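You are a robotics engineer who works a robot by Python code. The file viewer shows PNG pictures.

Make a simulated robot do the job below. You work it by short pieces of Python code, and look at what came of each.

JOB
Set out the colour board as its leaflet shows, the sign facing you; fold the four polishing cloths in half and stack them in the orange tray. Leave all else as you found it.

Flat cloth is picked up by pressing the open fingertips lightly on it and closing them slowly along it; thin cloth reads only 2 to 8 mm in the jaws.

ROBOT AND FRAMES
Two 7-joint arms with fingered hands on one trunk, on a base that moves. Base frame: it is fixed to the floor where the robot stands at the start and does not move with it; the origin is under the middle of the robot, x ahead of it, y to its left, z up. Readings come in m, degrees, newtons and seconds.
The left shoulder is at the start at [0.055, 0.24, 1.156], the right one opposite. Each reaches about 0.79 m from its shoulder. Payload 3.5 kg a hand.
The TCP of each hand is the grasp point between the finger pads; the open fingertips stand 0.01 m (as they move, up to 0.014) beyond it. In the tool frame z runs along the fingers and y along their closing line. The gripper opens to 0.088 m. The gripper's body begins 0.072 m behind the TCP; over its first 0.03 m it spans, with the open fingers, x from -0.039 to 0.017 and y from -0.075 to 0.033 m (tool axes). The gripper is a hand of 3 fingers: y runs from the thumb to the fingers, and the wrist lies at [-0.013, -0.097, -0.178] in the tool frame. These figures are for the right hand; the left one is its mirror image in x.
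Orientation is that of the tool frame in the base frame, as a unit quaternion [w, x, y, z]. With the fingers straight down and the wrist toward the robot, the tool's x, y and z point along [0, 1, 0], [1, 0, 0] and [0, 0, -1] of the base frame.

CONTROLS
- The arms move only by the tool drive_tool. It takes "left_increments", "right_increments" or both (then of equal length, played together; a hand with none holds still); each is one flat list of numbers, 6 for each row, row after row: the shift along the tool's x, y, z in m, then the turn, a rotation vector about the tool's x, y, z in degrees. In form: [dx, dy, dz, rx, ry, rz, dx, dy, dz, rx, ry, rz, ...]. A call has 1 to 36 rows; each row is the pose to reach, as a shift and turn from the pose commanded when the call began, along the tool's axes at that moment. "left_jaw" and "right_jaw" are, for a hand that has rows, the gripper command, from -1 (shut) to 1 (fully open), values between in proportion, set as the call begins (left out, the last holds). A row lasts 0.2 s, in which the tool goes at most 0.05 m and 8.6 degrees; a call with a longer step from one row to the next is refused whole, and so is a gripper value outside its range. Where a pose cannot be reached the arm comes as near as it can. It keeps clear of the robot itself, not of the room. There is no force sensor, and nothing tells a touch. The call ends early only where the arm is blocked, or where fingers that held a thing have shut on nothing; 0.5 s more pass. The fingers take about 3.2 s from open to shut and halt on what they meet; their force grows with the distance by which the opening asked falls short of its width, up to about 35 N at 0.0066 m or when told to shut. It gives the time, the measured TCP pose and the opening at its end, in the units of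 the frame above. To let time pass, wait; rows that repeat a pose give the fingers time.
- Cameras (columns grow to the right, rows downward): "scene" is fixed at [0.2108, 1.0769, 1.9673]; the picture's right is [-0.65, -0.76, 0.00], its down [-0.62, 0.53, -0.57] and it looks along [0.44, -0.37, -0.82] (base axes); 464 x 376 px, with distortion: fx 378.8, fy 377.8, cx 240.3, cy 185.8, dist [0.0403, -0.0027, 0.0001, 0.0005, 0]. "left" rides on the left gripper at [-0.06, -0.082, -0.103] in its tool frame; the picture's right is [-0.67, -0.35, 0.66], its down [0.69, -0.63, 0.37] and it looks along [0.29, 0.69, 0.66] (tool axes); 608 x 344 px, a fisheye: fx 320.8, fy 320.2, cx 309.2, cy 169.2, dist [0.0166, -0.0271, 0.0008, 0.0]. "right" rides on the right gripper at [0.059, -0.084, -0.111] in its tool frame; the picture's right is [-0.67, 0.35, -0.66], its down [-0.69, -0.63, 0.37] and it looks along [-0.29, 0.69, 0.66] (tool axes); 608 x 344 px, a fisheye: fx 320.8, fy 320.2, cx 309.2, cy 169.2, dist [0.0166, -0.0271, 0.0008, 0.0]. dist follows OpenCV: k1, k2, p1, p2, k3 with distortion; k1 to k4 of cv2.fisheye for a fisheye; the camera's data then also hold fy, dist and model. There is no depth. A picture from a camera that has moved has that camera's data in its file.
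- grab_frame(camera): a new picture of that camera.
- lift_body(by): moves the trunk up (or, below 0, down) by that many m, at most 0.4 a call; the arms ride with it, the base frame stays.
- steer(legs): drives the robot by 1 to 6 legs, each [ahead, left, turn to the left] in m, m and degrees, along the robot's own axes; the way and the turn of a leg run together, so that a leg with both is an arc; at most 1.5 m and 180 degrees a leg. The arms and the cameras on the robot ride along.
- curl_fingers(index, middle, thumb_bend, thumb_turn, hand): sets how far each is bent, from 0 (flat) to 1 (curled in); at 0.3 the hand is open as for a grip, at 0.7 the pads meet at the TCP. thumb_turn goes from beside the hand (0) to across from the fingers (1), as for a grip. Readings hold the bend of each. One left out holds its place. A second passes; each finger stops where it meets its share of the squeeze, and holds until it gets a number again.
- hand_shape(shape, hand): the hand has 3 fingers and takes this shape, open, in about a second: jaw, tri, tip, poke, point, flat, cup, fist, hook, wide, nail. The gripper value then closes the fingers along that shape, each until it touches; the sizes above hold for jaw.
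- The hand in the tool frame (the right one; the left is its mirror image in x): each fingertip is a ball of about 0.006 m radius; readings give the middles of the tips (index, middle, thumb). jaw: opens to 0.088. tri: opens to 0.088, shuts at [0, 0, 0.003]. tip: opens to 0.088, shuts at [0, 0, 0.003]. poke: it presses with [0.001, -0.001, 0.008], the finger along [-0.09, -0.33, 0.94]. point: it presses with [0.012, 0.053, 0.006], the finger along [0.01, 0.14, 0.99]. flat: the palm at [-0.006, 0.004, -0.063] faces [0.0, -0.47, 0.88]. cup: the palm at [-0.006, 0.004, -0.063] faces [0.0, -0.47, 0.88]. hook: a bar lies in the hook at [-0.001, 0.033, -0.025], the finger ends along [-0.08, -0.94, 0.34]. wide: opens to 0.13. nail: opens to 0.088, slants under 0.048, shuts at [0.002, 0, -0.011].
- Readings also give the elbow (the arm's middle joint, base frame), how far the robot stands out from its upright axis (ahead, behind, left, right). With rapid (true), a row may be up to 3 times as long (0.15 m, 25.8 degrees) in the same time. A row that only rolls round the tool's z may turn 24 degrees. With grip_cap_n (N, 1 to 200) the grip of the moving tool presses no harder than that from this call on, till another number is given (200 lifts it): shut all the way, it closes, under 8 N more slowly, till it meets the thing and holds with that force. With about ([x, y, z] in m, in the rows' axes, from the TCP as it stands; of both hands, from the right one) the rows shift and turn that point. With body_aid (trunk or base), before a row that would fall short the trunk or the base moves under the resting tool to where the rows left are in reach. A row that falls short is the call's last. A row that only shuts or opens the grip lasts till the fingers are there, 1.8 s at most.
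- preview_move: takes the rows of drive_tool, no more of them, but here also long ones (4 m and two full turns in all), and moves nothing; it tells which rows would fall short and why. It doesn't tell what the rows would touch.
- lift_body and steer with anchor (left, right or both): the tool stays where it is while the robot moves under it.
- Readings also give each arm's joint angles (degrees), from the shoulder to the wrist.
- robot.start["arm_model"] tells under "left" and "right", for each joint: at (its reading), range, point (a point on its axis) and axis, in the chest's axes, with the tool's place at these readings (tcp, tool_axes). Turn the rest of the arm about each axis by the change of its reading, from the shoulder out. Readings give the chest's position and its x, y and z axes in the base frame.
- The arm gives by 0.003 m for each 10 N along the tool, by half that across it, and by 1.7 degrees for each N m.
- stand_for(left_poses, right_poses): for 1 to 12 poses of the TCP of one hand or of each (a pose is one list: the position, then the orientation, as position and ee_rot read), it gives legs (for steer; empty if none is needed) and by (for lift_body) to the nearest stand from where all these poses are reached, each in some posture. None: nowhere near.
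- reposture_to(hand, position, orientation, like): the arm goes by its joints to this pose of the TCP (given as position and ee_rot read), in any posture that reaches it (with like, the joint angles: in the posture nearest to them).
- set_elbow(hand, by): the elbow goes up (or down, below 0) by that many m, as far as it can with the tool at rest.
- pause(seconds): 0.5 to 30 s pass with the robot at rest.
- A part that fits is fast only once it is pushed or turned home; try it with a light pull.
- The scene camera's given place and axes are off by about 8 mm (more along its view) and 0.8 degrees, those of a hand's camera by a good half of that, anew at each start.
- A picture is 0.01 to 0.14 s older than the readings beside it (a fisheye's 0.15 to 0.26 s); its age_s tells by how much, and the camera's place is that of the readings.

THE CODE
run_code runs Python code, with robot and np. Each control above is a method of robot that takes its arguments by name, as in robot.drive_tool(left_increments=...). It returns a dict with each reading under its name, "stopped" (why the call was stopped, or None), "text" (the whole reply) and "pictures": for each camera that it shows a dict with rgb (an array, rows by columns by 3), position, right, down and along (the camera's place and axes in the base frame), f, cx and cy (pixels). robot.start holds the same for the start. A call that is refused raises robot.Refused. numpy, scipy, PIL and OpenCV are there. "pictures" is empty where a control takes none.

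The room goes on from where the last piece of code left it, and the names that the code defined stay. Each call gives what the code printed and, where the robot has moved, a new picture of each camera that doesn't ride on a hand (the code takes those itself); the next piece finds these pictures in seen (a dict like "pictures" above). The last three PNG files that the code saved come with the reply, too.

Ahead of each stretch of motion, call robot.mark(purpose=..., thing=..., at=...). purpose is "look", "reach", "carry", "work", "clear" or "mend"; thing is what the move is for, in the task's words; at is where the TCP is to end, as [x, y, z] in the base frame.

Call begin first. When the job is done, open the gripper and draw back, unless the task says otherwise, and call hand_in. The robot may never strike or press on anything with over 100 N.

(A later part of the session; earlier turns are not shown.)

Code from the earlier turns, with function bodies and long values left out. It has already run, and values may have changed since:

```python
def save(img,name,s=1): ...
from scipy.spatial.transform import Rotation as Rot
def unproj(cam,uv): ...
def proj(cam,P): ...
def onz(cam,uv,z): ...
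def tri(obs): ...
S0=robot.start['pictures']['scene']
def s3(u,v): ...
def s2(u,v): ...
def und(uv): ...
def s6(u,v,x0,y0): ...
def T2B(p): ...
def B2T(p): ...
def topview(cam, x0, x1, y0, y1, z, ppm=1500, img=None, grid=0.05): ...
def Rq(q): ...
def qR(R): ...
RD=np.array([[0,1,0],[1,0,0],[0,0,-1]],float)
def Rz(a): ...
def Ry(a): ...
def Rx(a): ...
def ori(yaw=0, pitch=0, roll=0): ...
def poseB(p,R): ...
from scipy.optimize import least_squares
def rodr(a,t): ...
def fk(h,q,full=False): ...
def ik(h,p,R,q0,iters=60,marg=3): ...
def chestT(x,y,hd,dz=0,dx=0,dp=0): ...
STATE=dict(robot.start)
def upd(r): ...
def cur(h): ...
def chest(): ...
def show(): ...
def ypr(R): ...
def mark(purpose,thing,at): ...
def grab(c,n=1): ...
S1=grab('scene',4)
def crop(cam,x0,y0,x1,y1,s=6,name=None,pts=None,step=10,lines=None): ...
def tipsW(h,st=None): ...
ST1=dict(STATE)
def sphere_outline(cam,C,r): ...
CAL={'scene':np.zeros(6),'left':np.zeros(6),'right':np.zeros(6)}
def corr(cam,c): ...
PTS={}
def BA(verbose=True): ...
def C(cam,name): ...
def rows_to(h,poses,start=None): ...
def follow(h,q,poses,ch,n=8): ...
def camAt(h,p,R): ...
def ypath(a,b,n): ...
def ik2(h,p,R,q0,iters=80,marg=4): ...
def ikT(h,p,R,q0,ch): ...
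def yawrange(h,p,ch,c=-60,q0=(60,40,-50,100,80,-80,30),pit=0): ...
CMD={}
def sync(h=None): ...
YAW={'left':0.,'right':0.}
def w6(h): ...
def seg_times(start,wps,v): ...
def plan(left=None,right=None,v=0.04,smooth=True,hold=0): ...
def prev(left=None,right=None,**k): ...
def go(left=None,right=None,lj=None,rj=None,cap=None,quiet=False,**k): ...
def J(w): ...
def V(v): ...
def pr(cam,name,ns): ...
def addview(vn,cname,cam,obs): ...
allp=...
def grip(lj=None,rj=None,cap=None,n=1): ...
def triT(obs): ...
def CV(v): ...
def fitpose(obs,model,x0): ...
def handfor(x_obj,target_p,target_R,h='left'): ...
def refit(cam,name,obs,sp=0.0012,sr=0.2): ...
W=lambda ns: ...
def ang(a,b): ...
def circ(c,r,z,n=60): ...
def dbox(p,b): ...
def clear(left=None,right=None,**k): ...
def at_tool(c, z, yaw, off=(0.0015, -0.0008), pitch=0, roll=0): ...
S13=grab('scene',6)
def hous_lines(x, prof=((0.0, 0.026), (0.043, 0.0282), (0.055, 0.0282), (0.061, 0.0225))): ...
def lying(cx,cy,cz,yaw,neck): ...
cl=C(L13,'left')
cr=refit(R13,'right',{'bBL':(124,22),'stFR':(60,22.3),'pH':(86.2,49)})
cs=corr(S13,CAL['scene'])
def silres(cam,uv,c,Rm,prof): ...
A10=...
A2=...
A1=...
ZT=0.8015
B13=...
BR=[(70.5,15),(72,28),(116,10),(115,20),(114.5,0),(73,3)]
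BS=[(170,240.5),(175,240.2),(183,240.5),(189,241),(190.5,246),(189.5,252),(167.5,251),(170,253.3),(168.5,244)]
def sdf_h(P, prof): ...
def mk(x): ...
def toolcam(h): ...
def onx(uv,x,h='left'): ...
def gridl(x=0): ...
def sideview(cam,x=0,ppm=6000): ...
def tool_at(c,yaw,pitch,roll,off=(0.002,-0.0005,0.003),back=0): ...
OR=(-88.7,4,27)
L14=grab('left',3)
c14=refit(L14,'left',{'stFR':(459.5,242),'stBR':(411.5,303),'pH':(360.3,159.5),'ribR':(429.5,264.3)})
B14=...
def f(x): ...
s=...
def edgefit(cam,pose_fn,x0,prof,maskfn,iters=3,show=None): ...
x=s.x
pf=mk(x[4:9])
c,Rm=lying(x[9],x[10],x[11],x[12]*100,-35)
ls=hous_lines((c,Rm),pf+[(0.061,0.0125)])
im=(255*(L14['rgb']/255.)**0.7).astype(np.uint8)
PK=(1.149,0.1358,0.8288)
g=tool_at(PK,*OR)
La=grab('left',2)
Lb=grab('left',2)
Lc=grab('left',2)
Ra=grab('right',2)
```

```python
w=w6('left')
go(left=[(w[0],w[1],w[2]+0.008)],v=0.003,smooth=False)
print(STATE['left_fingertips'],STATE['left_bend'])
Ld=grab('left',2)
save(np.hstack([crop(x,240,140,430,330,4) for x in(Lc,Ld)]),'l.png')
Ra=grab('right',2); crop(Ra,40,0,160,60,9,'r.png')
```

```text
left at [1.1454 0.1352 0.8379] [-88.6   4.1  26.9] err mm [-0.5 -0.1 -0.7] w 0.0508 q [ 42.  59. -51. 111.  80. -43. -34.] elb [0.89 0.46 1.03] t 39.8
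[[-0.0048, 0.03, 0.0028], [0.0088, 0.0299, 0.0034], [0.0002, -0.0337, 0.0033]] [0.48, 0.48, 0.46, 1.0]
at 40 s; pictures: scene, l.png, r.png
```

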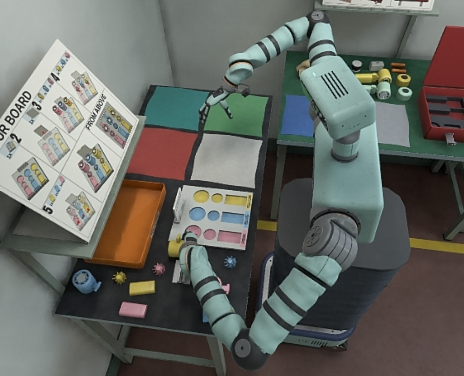

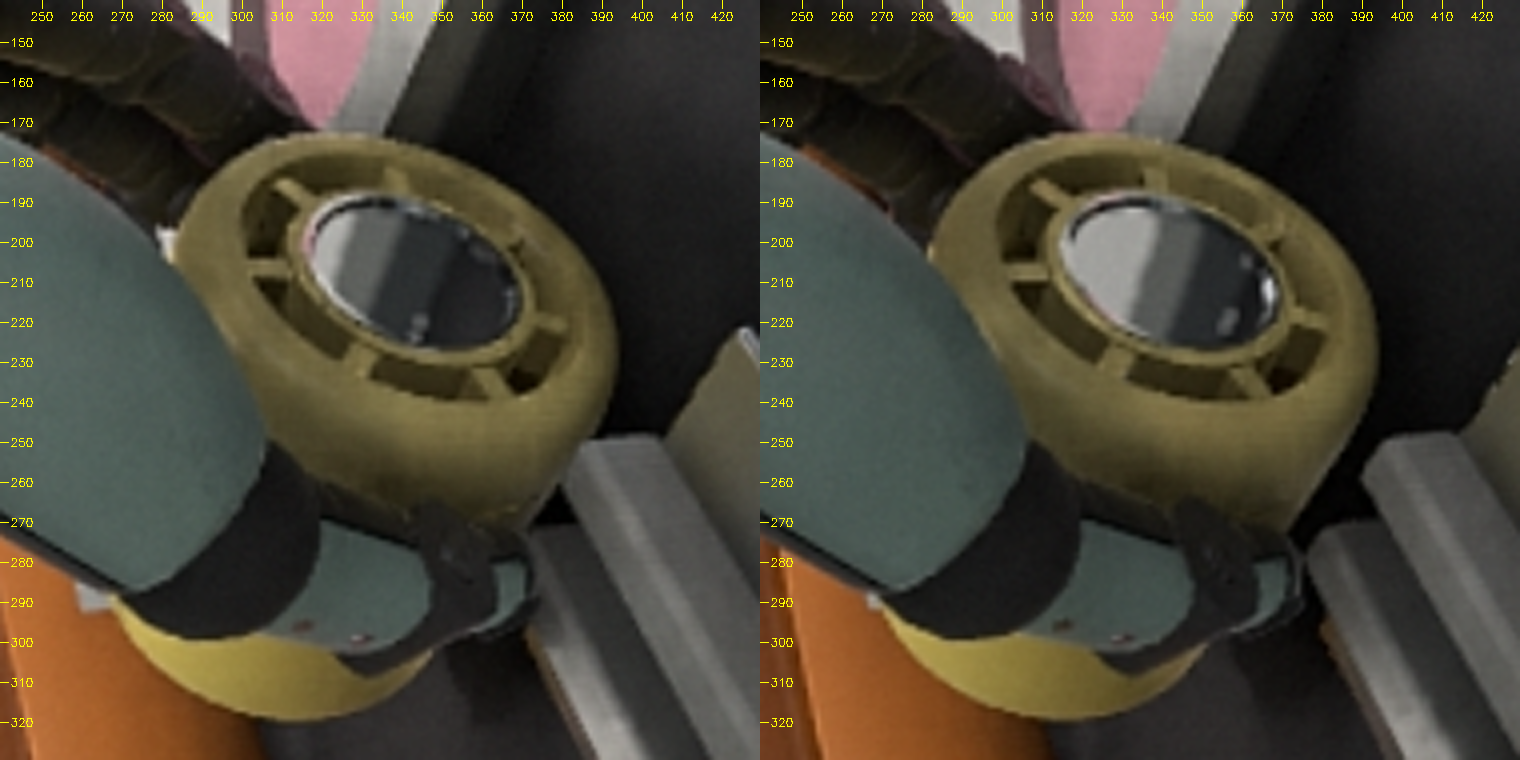

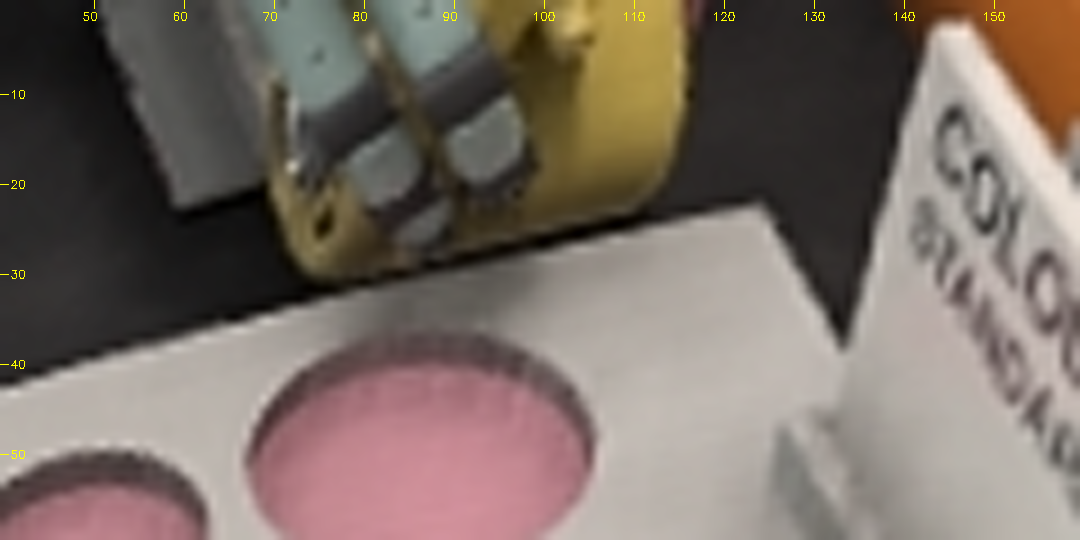

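```python
def autosil(cam,c,Rm,prof,color,fit=(1,1,1,1,1),occl=None,verbose=True,win=5):
    # refine housing pose on silhouette edges found along normals
    img=cam['rgb'].astype(float); 
    from scipy.ndimage import map_coordinates
    from scipy.spatial import ConvexHull
    t=np.linspace(0,2*np.pi,90,endpoint=False)
    P=np.vstack([np.c_[r*np.cos(t),r*np.sin(t),np.full(90,z)] for z,r in prof])
    uv=proj(cam,T2B(c+P@Rm.T)); hull=uv[ConvexHull(uv).vertices]; hull=np.vstack([hull,hull[:1]])
    d=np.r_[0,np.cumsum(np.linalg.norm(np.diff(hull,axis=0),axis=1))]; s_=np.arange(0,d[-1],5)
    Q=np.c_[np.interp(s_,d,hull[:,0]),np.interp(s_,d,hull[:,1])]; Tn=np.roll(Q,-1,0)-np.roll(Q,1,0); Tn/=np.linalg.norm(Tn,axis=1,keepdims=True); N=np.c_[Tn[:,1],-Tn[:,0]]
    if ((Q-Q.mean(0))*N).sum()<0: N=-N
    sc=color(img); o=np.arange(-win,win+.01,0.25); pts=[]
    for q,n in zip(Q,N):
        xy=q+o[:,None]*n
        if xy.min()<1 or xy[:,0].max()>606 or xy[:,1].max()>342: continue
        v=map_coordinates(sc,[xy[:,1],xy[:,0]],order=1); a,b=v[:5].mean(),v[-5:].mean()
        if a-b<8 or a<12: continue
        k=np.where(v>(a+b)/2)[0].max()
        if k<len(o)-1: pts.append(xy[k]+0.25*n*(v[k]-(a+b)/2)/max(v[k]-v[k+1],1e-6))
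    return np.array(pts)
YEL=lambda im:(im[...,0]+im[...,1])/2-im[...,2]
def fith(cams_pts,c,Rm,prof,sp=0.004,sr=5):
    def pose(x): 
        R2=Rot.from_rotvec(Rm@np.r_[x[3:5],0]).as_matrix()@Rm; return c+Rm@[0,0,0.04]+x[:3]-R2@[0,0,0.04],R2
    def f(x):
        c2,R2=pose(x); return np.r_[np.concatenate([silres(cam,pts,c2,R2,prof)/0.3 for cam,pts in cams_pts]),x[:3]/sp,x[3:]/np.radians(sr)]
    s=least_squares(f,np.zeros(5)+1e-5,x_scale=[.001]*3+[.02]*2,loss='cauchy',jac=lambda x:np.stack([(f(x+e)-f(x-e))/(2*np.abs(e).sum()) for e in np.diag([1e-4]*3+[2e-3]*2)],1))
    r=s.fun[:-5]*0.3; c2,R2=pose(s.x); print('n',len(r),'med res',np.median(np.abs(r)).round(2),'bottom',c2,'axis',R2[:,2]); return c2,R2
PROF=[(0,0.0266),(0.045,0.0284),(0.0565,0.0283),(0.0605,0.0268),(0.0627,0.0235)]
cam=C(Ld,'left'); c,Rm=lying(1.162,0.1363,0.836,2,-35)
for it in range(2):
    pts=autosil(cam,c,Rm,PROF,YEL); c,Rm=fith([(cam,pts)],c,Rm,PROF,0.002,4)
crop(Ld,240,140,430,330,5,'l.png',pts=pts,lines=[proj(cam,l) for l in hous_lines((c,Rm),PROF)])
def handfor2(c,Rm,tc,tR,h='left',yawnear=None):
    D=tR@Rm.T; p,Rr=cur(h); pc,Rc=CMD[h]
    Rn=D@Rc; pn=np.array(tc)+D@(p-c)+(pc-p); e=Rot.from_matrix(Rn@RD.T).as_euler('ZYX',degrees=True)
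    y=e[0]+360*round(((YAW[h] if yawnear is None else yawnear)-e[0])/360)
    return (*pn,y,-e[1],e[2])
HC,HR=c,Rm
for az in(25,45):
    tg=handfor2(c,Rm,(1.137,0.305,ZT+0.008),Rz(az)); print(np.array(tg)); w=w6('left')
    path=[(w[0],w[1],0.875,V(0.008)),(1.14,0.25,0.89,*(0.3*w[3:]+0.7*np.array(tg[3:]))),(tg[0],tg[1],tg[2]+0.015)+tg[3:],tg+(V(0.008),)]
    prev(left=path)
```

```text
n 55 med res 0.18 bottom [1.1914 0.1396 0.8335] axis [-0.9953 -0.0914  0.0322]
n 58 med res 0.14 bottom [1.1914 0.1397 0.8335] axis [-0.9954 -0.0894  0.0344]
[  1.1392   0.3074   0.8566 -26.0762   3.9599 -61.2987]
21 rows: every row is in reach
left 
[  1.1383   0.3078   0.8566  -6.0762   3.9599 -61.2987]
23 rows: every row is in reach
left
at 40 s; pictures: scene, l.png
```

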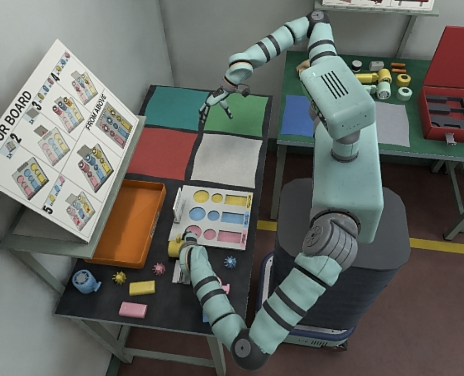

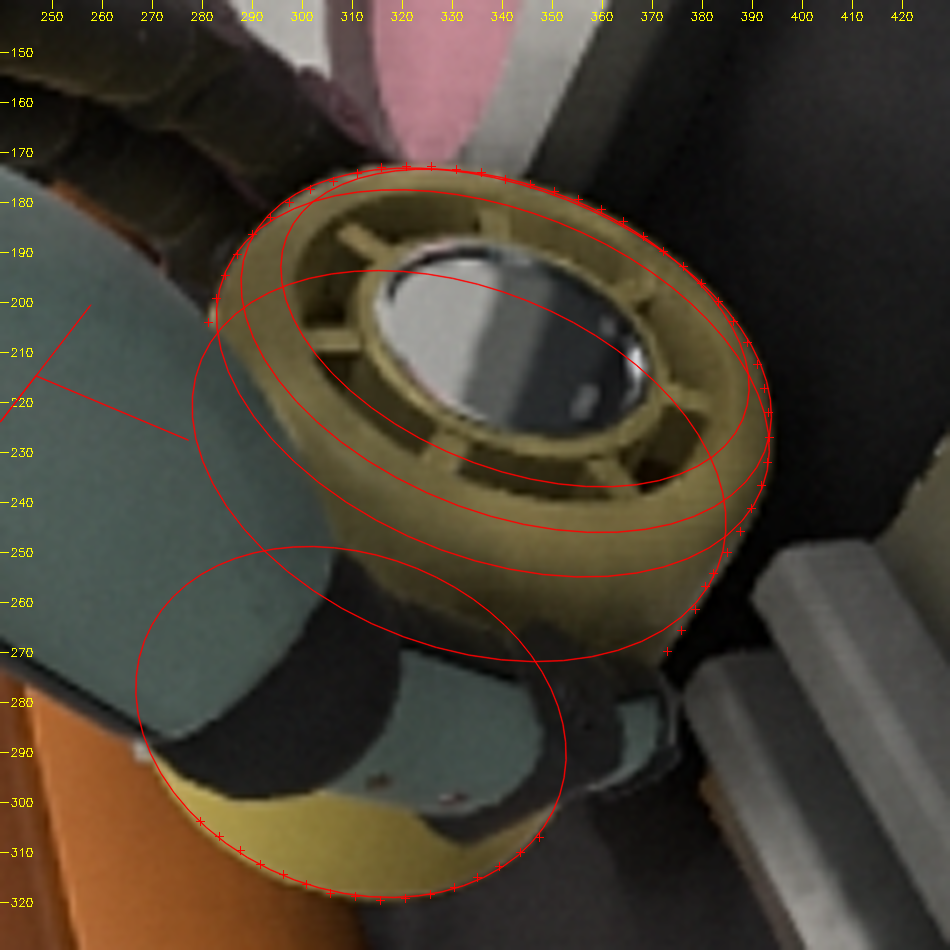

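```python
tg=handfor2(HC,HR,(1.137,0.305,ZT+0.008),Rz(20)); w=w6('left')
path=[(w[0],w[1],0.875,V(0.008)),(1.14,0.25,0.89,*(0.3*w[3:]+0.7*np.array(tg[3:]))),(tg[0],tg[1],tg[2]+0.015)+tg[3:],tg+(V(0.008),)]
p0,R0_=cur('left'); INH=(R0_.T@(HC-p0),R0_.T@HR)
mark('mend','the fallen yellow housing',tg[:3])
r=go(left=path,v=0.025)
Le=grab('left',2); cam=C(Le,'left'); p0,R0_=cur('left'); c,Rm=p0+R0_@INH[0],R0_@INH[1]
if not r['stopped']:
    for it in range(2):
        pts=autosil(cam,c,Rm,PROF,YEL); c,Rm=fith([(cam,pts)],c,Rm,PROF,0.002,4)
crop(Le,140,40,560,344,3,'l.png',pts=pts,lines=[proj(cam,l) for l in hous_lines((c,Rm),PROF)],step=20)
```

```text
left at [1.1392 0.308  0.856 ] [-31.2   4.  -61.1] err mm [-0.1  0.7 -0.6] w 0.0524 q [ 32.  54. -24.  59. 161. -94.  -3.] elb [0.86 0.46 1.  ] t 44.4
n 60 med res 0.15 bottom [1.1378 0.3065 0.8105] axis [-0.0314 -0.0065  0.9995]
n 59 med res 0.16 bottom [1.1377 0.3064 0.8104] axis [-0.0305 -0.0055  0.9995]
at 44 s; pictures: scene, l.png
```

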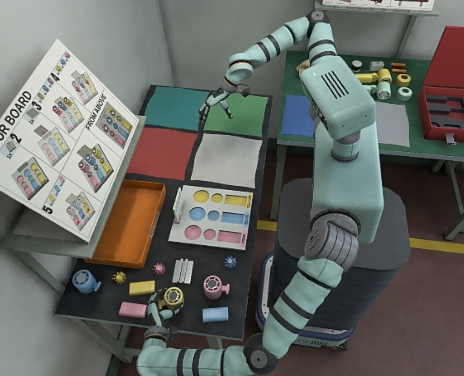

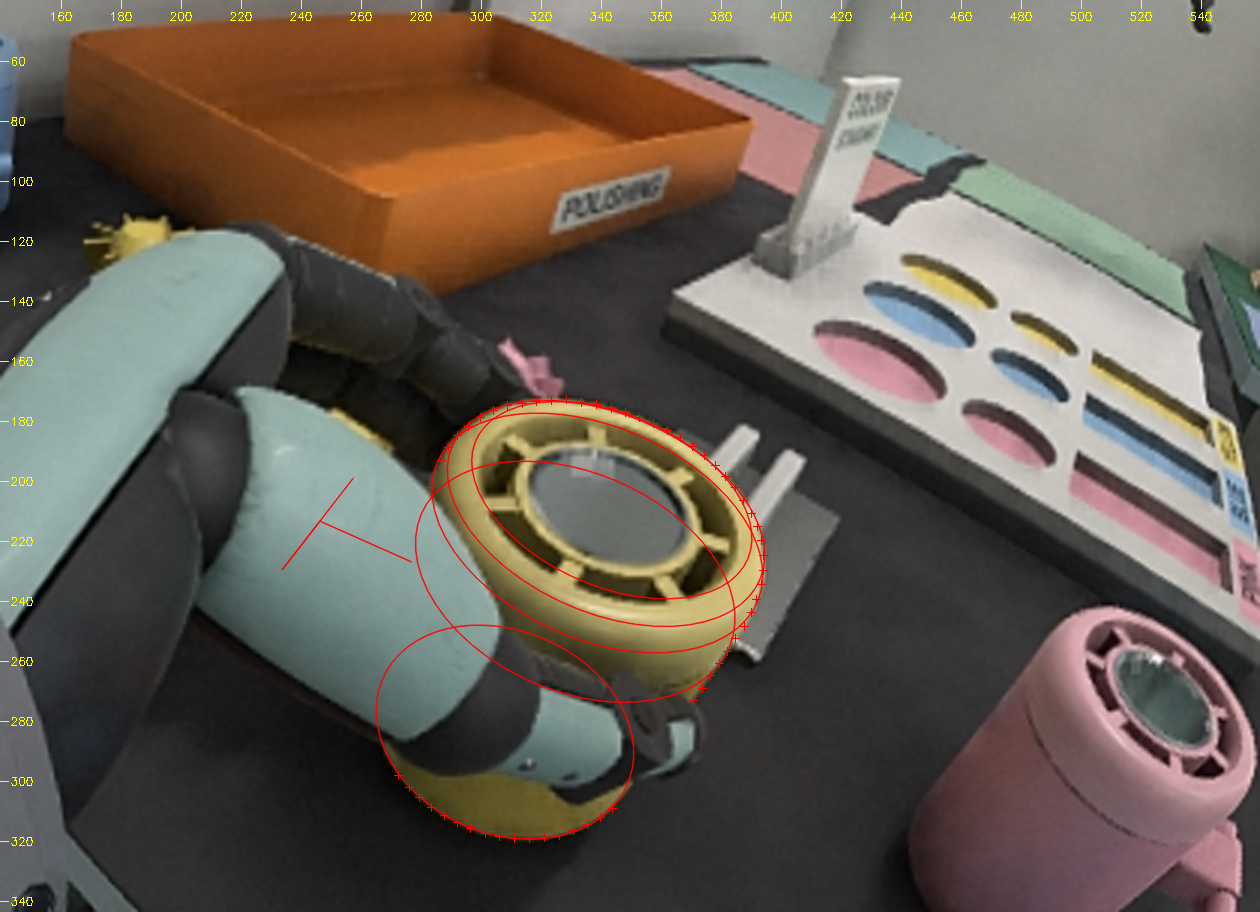

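```python
az=np.degrees(np.arctan2(Rm[1,0],Rm[0,0])); print(az)
tg=handfor2(c,Rm,(c[0],c[1],ZT-0.0003),Rz(az)); print(np.array(tg))
go(left=[tg],v=0.003,smooth=False)
grip(lj=J(0.076))
w=w6('left')
hv=at_tool(c,0.885,-28)
go(left=[(w[0],w[1]+0.004,w[2]+0.022,w[3],w[4],w[5]+10),hv],v=0.015)
Lf=grab('left',3); cam=C(Lf,'left'); Rm=Rz(az); c=np.array([c[0],c[1],ZT])
for it in range(2):
    pts=autosil(cam,c,Rm,PROF,YEL); c,Rm=fith([(cam,pts)],c,Rm,PROF,0.003,0.3)
crop(Lf,240,120,500,344,4,'l.png',pts=pts,lines=[proj(cam,l) for l in hous_lines((c,Rm),PROF)],step=20)
Sf=grab('scene',4); crop(Sf,130,260,230,340,9,'s.png',lines=[proj(corr(Sf,CAL['scene']),l) for l in hous_lines((c,Rm),PROF)[-1:]])
```

```text
19.756149093122016
[  1.1407   0.3075   0.8473 -31.0045   2.6253 -62.4689]
left at [1.1408 0.3075 0.8479] [-31.    2.4 -62.5] err mm [ 0.1 -0.   0.6] w 0.0505 q [  32.   50.  -18.   56.  156. -100.    2.] elb [0.86 0.44 0.99] t 45.7
left grip w 0.0766 at [1.1408 0.3078 0.8475] [-31.    2.4 -62.5] tips [[-0.0046, 0.044, 0.0025], [0.0088, 0.0441, 0.0037], [0.0005, -0.0436, 0.0034]] t 46.9
left at [1.1378 0.3047 0.8852] [-28.1   0.    0.2] err mm [0.  0.  0.2] w 0.076 q [ 21.  66. -16. 114.  83. -71.  28.] elb [0.81 0.5  1.04] t 49.3
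n 57 med res 0.06 bottom [1.1382 0.3079 0.8032] axis [ 0.0017 -0.0087  1.    ]
n 54 med res 0.07 bottom [1.1385 0.3081 0.8028] axis [ 0.0016 -0.0119  0.9999]
at 49 s; pictures: scene, l.png, s.png
```

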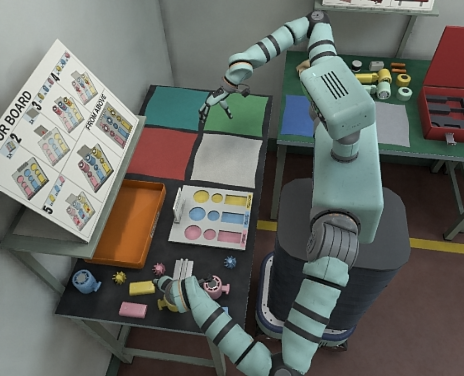

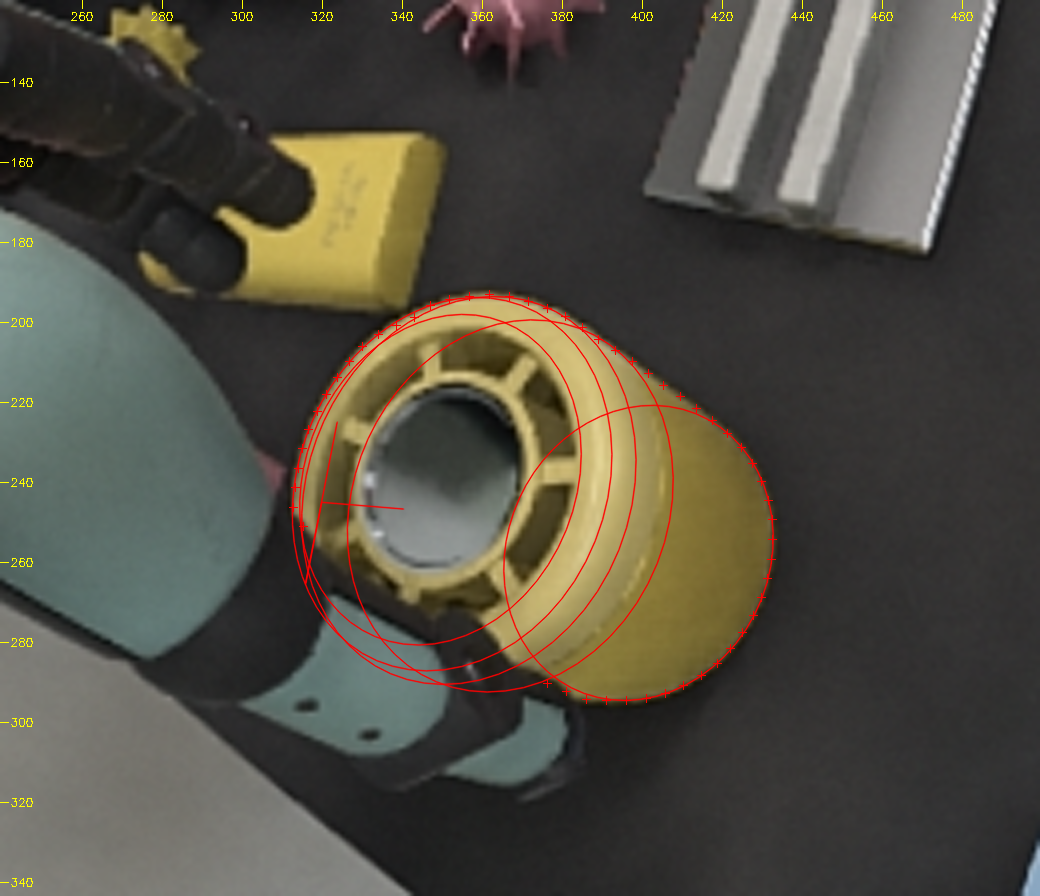

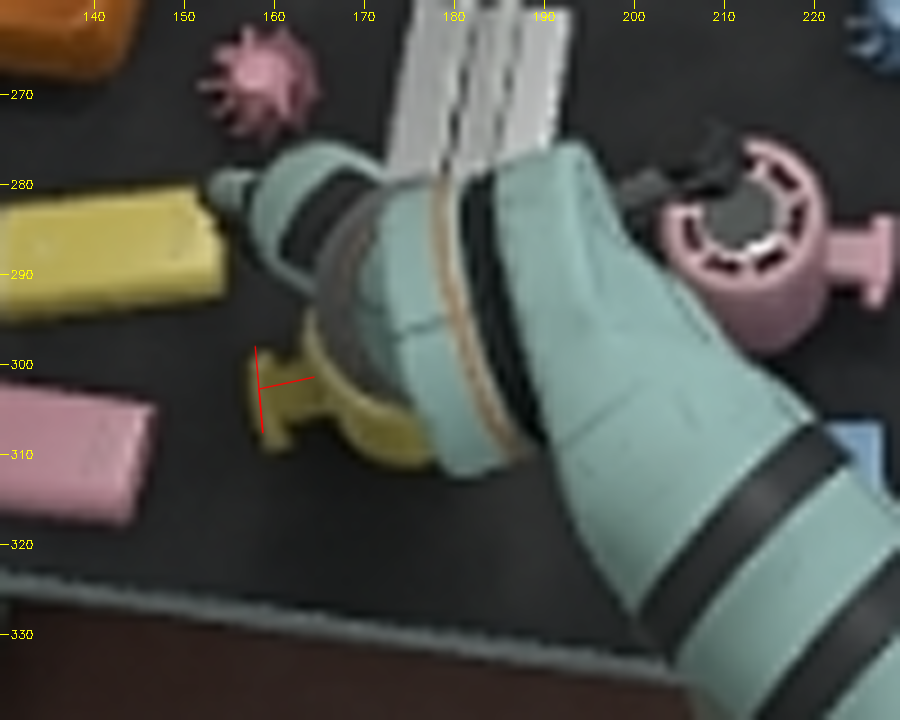

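```python
g=at_tool((1.1385,0.3076),0.845,-26,off=(0.001,-0.001))
mark('reach','the yellow housing',g[:3])
go(left=[g],v=0.014)
La=grab('left',2)
grip(lj=-1,cap=7)
Lb=grab('left',2)
w=w6('left'); mark('carry','the yellow housing',[1.131,-0.087,0.86])
go(left=[(w[0],w[1],w[2]+0.008)],v=0.003,smooth=False); print(STATE['left_fingertips'],STATE['left_bend'])
Lc=grab('left',2)
save(np.hstack([crop(x,240,140,430,330,3) for x in(La,Lb,Lc)]),'l.png')
def hfit(Lx,c,Rm,col,sp=0.003,sr=4):
    cam=C(Lx,'left')
    for it in range(2):
        pts=autosil(cam,c,Rm,PROF,col); c,Rm=fith([(cam,pts)],c,Rm,PROF,sp,sr)
    return c,Rm,pts
c,Rm,pts=hfit(Lc,np.array([1.1385,0.3076,ZT+0.008]),Rz(25),YEL)
```

```text
left at [1.1382 0.3061 0.845 ] [-26.2  -0.2   0.1] err mm [-0.8 -0.2 -0. ] w 0.076 q [ 19.  61. -17. 111.  76. -69.  26.] elb [0.8  0.49 1.01] t 50.3
left grip w 0.0496 at [1.1383 0.3061 0.8451] [-26.2  -0.2   0.1] tips [[-0.0044, 0.0295, 0.0028], [0.009, 0.0297, 0.0025], [0.0003, -0.0328, 0.0021]] t 52.2
left at [1.139  0.3065 0.8526] [-26.2  -0.1   0.1] err mm [-0.   0.2 -0.4] w 0.0505 q [ 19.  62. -17. 112.  78. -70.  27.] elb [0.8  0.49 1.02] t 53.2
[[-0.0044, 0.0295, 0.0028], [0.0095, 0.029, 0.0027], [-0.0001, -0.0337, 0.003]] [0.49, 0.49, 0.46, 0.99]
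n 50 med res 0.05 bottom [1.1375 0.3064 0.8099] axis [0.0163 0.0158 0.9997]
n 51 med res 0.05 bottom [1.1375 0.3064 0.81  ] axis [0.0134 0.0182 0.9997]
at 53 s; pictures: scene, l.png
```

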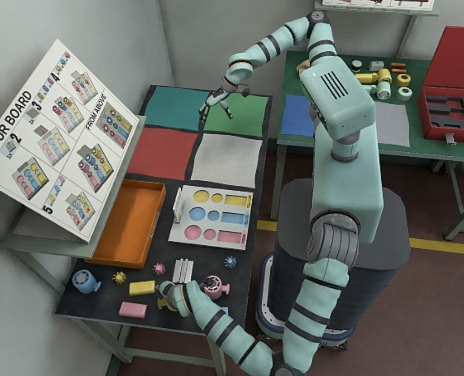

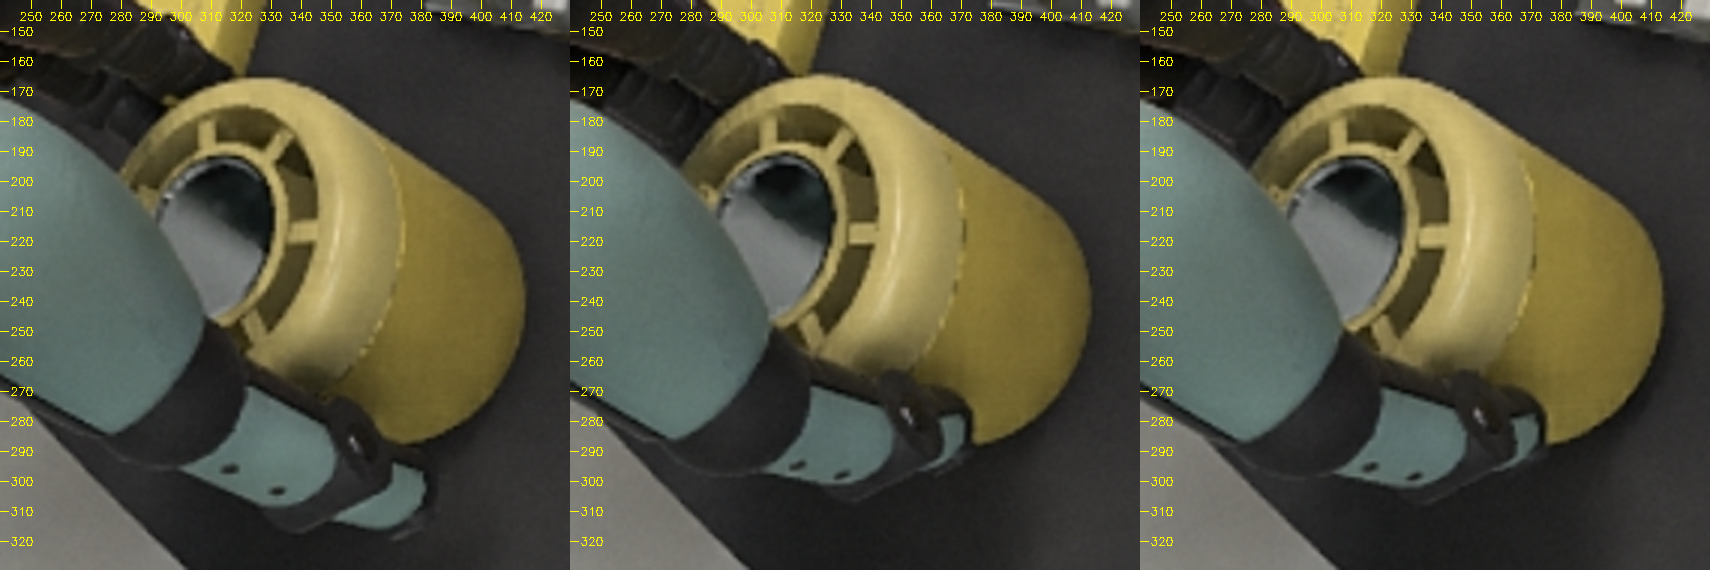

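```python
def carry_h(c,Rm,pocket,via,col,name,v=0.03,yawnear=None,zlift=0.838):
    global INH
    p0,R0_=cur('left'); INH=(R0_.T@(c-p0),R0_.T@Rm)
    tg=handfor2(c,Rm,(pocket[0],pocket[1],0.8265),Rz(-0.4),yawnear=yawnear); w=w6('left'); zl=w[2]+zlift-c[2]
    path=[(w[0],w[1],zl,V(0.01))]+[(x,y,zl,*((1-s)*w[3:]+s*np.array(tg[3:]))) for x,y,s in via]+[(tg[0],tg[1],zl)+tg[3:],tg+(V(0.008),)]
    clear(left=path); r=prev(left=path,v=v)
    if 'every row' not in r['text']: return None
    mark('carry',name,tg[:3]); r=go(left=path,v=v)
    if r['stopped']: return None
    return look_h(col)
def look_h(col):
    global LX,RX
    LX=grab('left',3); RX=grab('right',3); p0,R0_=cur('left'); c,Rm,pts=hfit(LX,p0+R0_@INH[0],R0_@INH[1],col)
    ls=hous_lines((c,Rm),PROF); pk=[circ(B2T(PTS[n]),r,0.8203) for n,r in[('pH',.029),('bH',.029),('yH',.029),('pW',.0215),('bW',.0215),('yW',.0215)]]
    crop(LX,240,100,540,344,4,'l.png',lines=[proj(C(LX,'left'),l) for l in ls[:1]+pk],step=20)
    crop(RX,40,10,220,180,6,'r.png',lines=[proj(C(RX,'right'),l) for l in [ls[0],ls[-1]]+pk])
    return c,Rm
res=carry_h(c,Rm,B2T(PTS['yH']),[(1.115,0.15,0.4),(1.11,-0.04,0.9)],YEL,'the yellow housing')
```

```text
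left {'wrist': 0.22, 'flange': 0.226, 'cam': 0.285, 'knuckle': 0.212}
19 rows: every row is in reach
left 
left at [ 1.1315 -0.0876  0.8698] [-51.2   0.3   1.2] err mm [-0.4  0.4  0.3] w 0.0508 q [ 56.  16. -50.  96.  62. -87.  46.] elb [0.97 0.25 0.98] t 58.1
n 52 med res 0.08 bottom [ 1.1314 -0.0869  0.8267] axis [-0.0007  0.0148  0.9999]
n 50 med res 0.1 bottom [ 1.1314 -0.0869  0.8267] axis [0.0025 0.0146 0.9999]
at 58 s; pictures: scene, l.png, r.png
```

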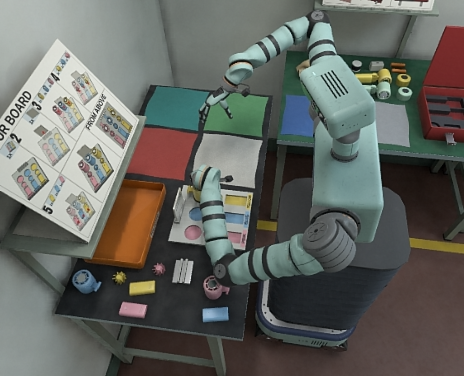

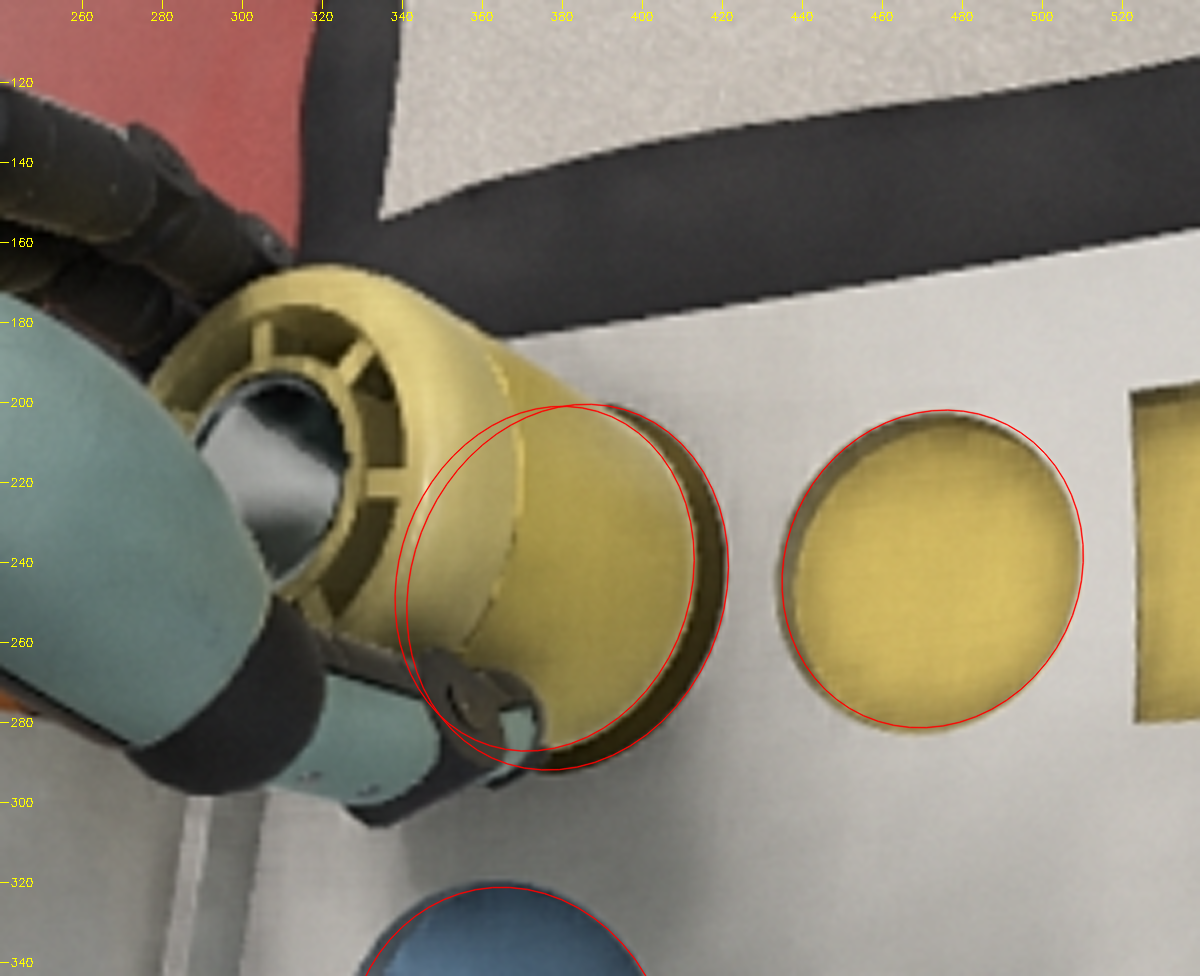

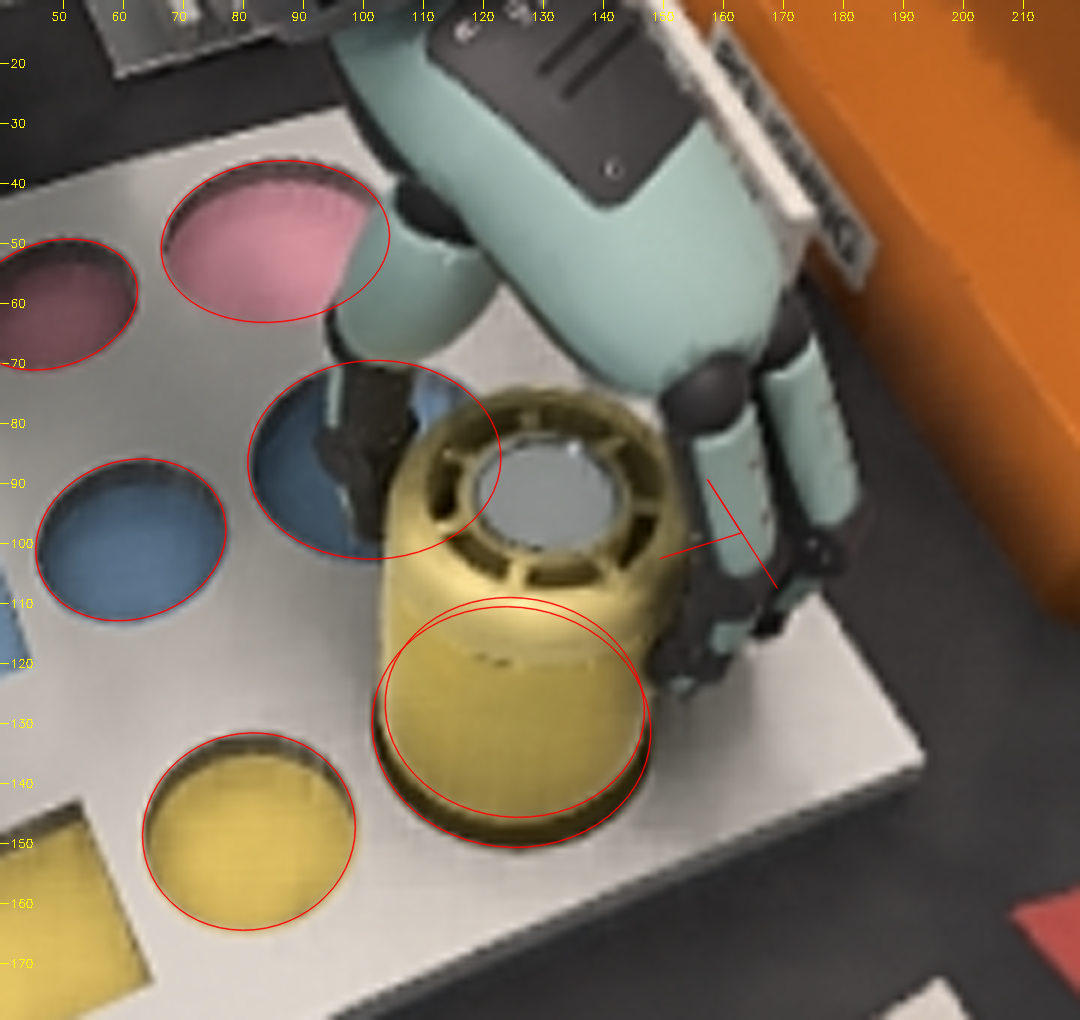

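```python
def seat(c,Rm,pocket,name,openw=0.072,z=0.8138):
    tg=handfor2(c,Rm,(pocket[0],pocket[1],z),Rz(np.degrees(np.arctan2(Rm[1,0],Rm[0,0]))))
    go(left=[tg],v=0.004,smooth=False)
    mark('clear',name,(tg[0],tg[1],tg[2]+0.05)); grip(lj=J(openw))
c,Rm=res; seat(c,Rm,B2T(PTS['yH']),'the yellow housing')
Rg=grab('right',3); crop(Rg,40,10,220,180,5,'r.png')
def wrist(h,st): return np.array(st[h+'_position'])+Rq(st[h+'_ee_rot'])@[0.013*(1 if h=='left' else -1),-0.097,-0.178]
cs=CV('S')
a=crop(S0,350,150,464,250,6,lines=[sphere_outline(cs,wrist('left',robot.start),r) for r in(0.04,0.06)])
b=crop(S1,170,100,284,200,6,lines=[sphere_outline(cs,wrist('right',ST1),r) for r in(0.04,0.06)])
Sg=grab('scene',2); u=proj(cs,wrist('right',STATE))[0].astype(int)
c_=crop(Sg,u[0]-57,max(u[1]-50,0),u[0]+57,max(u[1]-50,0)+100,6,lines=[sphere_outline(cs,wrist('right',STATE),r) for r in(0.04,0.06)])
d=crop(S13,80,220,194,320,6,lines=[sphere_outline(cs,T2B(np.array([1.1249,0.2382,0.8884])+ori(-140.2)@[0.013,-0.097,-0.178]),r) for r in(0.04,0.06)])
save(np.vstack([np.hstack([a,b]),np.hstack([c_,d])]),'a.png')
```

```text
left at [ 1.1307 -0.0882  0.8568] [-51.7  -0.2   1.5] err mm [-1.1  0.3  0.2] w 0.0515 q [ 56.  16. -51.  95.  60. -86.  45.] elb [0.97 0.25 0.98] t 59.1
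left grip w 0.0728 at [ 1.1309 -0.0877  0.8563] [-51.6  -0.1   1.6] tips [[-0.0045, 0.0409, 0.0029], [0.0092, 0.0421, 0.0028], [0.0, -0.0427, 0.0032]] t 60.2
at 60 s; pictures: scene, r.png, a.png
```

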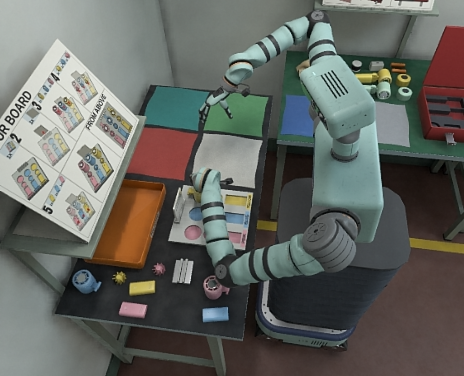

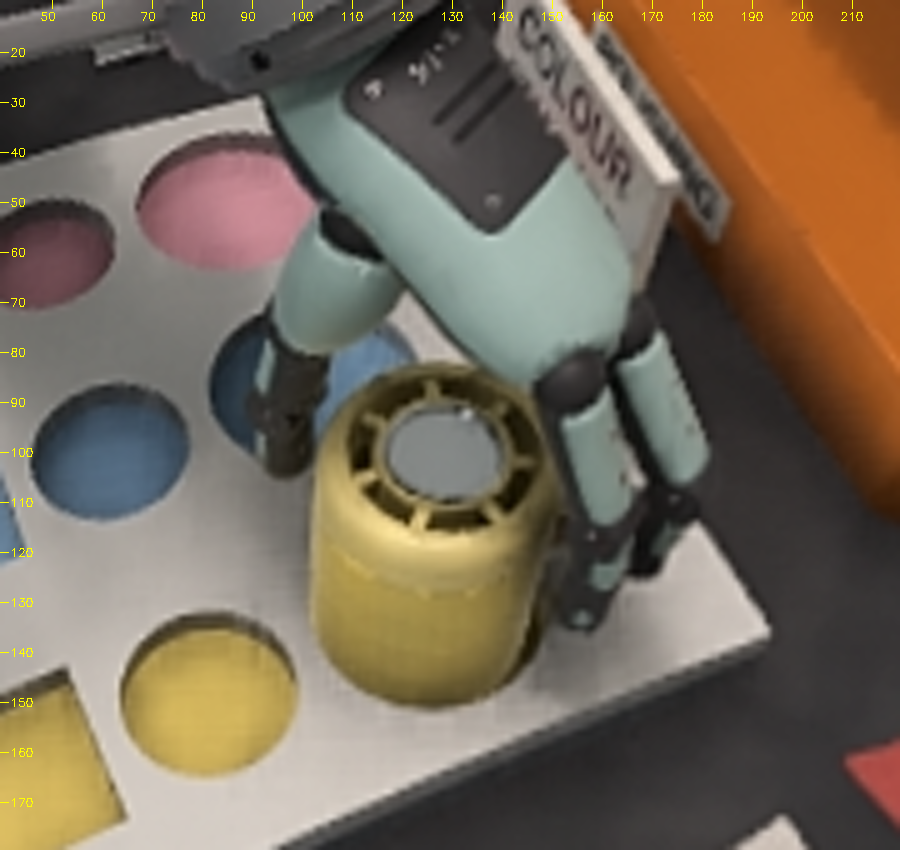

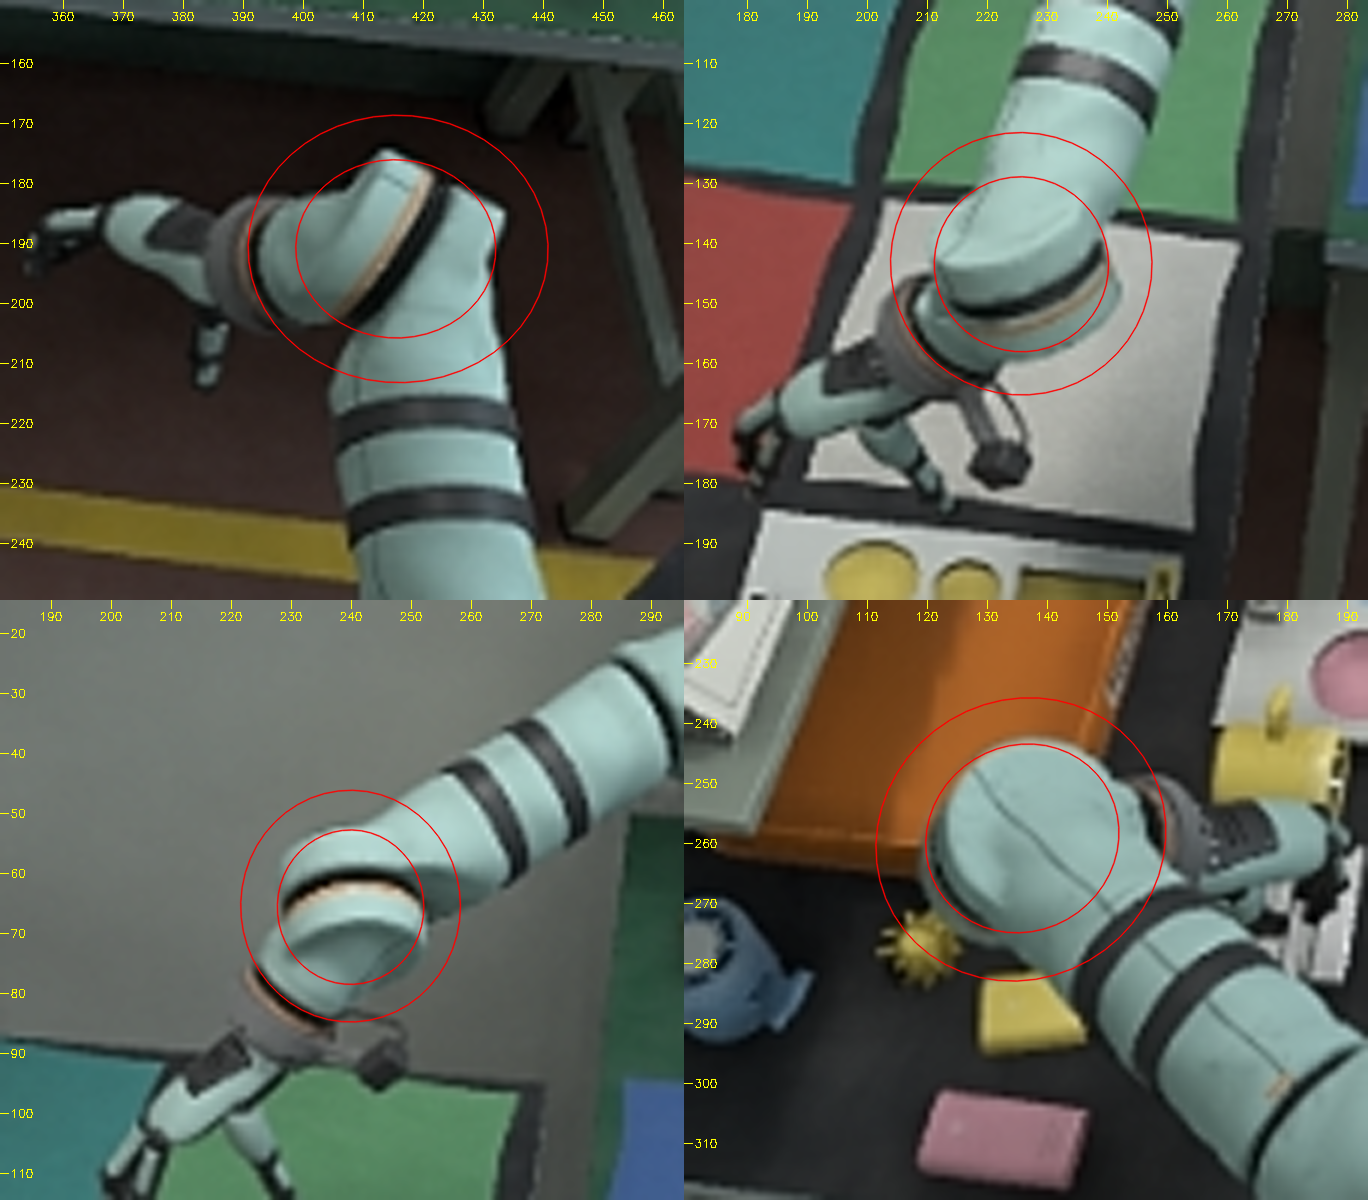

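```python
w=w6('left')
path=[(w[0],w[1],0.897,V(0.02)),(1.11,0.0,0.905,-35,0,0),(1.13,0.17,0.90,0),(1.24,0.27,0.89,22)]
clear(left=path); r=prev(left=path)
mark('reach','the blue housing',[1.429,0.285,0.845])
go(left=path,lj=J(0.078))
upd(robot.steer(legs=[[0.045,0,0]])); show(); sync()
cb=B2T(PTS['bhc'])
p2=[at_tool(cb,0.881,24,off=(0.001,-0.001)),at_tool(cb,0.845,24,off=(0.001,-0.001))]
clear(left=p2); prev(left=p2)
Lg=grab('left',3); Sg=grab('scene',3); STg=dict(STATE)
crop(Lg,0,0,608,344,2,'l.png',pts=pr(Lg,'left',allp),step=50); save(Sg['rgb'][100:376,40:400],'s.png',3)
```

```text
left {'wrist': 0.151, 'flange': 0.16, 'cam': 0.164, 'knuckle': 0.166}
14 rows: every row is in reach
left 
left at [1.2396 0.2696 0.8901] [22.1 -0.1  0.2] err mm [-0.4 -0.4  0.1] w 0.0784 q [  44.   44.  -28.   99.   59. -108.   92.] elb [0.92 0.41 1.  ] t 64.2
t 65.7 base T [ 0.7078 -0.0013] -0.2 chest [ 0.7206 -0.0022  1.1606] pitch 7.5 [-0.237, 0.217] [0.63, 0.26, 0.49, 0.59]
left [1.285  0.2699 0.8888] ypr [22.1 -0.1  0.3] w 0.0784 elbow [0.9602 0.4088 0.999 ] [43.6, 44.3, -27.6, 99.1, 59.2, -107.8, 92.6]
right [ 1.1436 -0.2912  1.0203] ypr [20.  -0.1 10.2] w 0.0877 elbow [ 0.8296 -0.5195  1.265 ] [104.9, 104.0, -102.4, 126.6, -97.0, 43.1, -164.5]
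left {'wrist': 0.069, 'flange': 0.135, 'cam': 0.137, 'knuckle': 0.168}
6 rows: every row is in reach
left
at 66 s; pictures: scene, l.png, s.png
```

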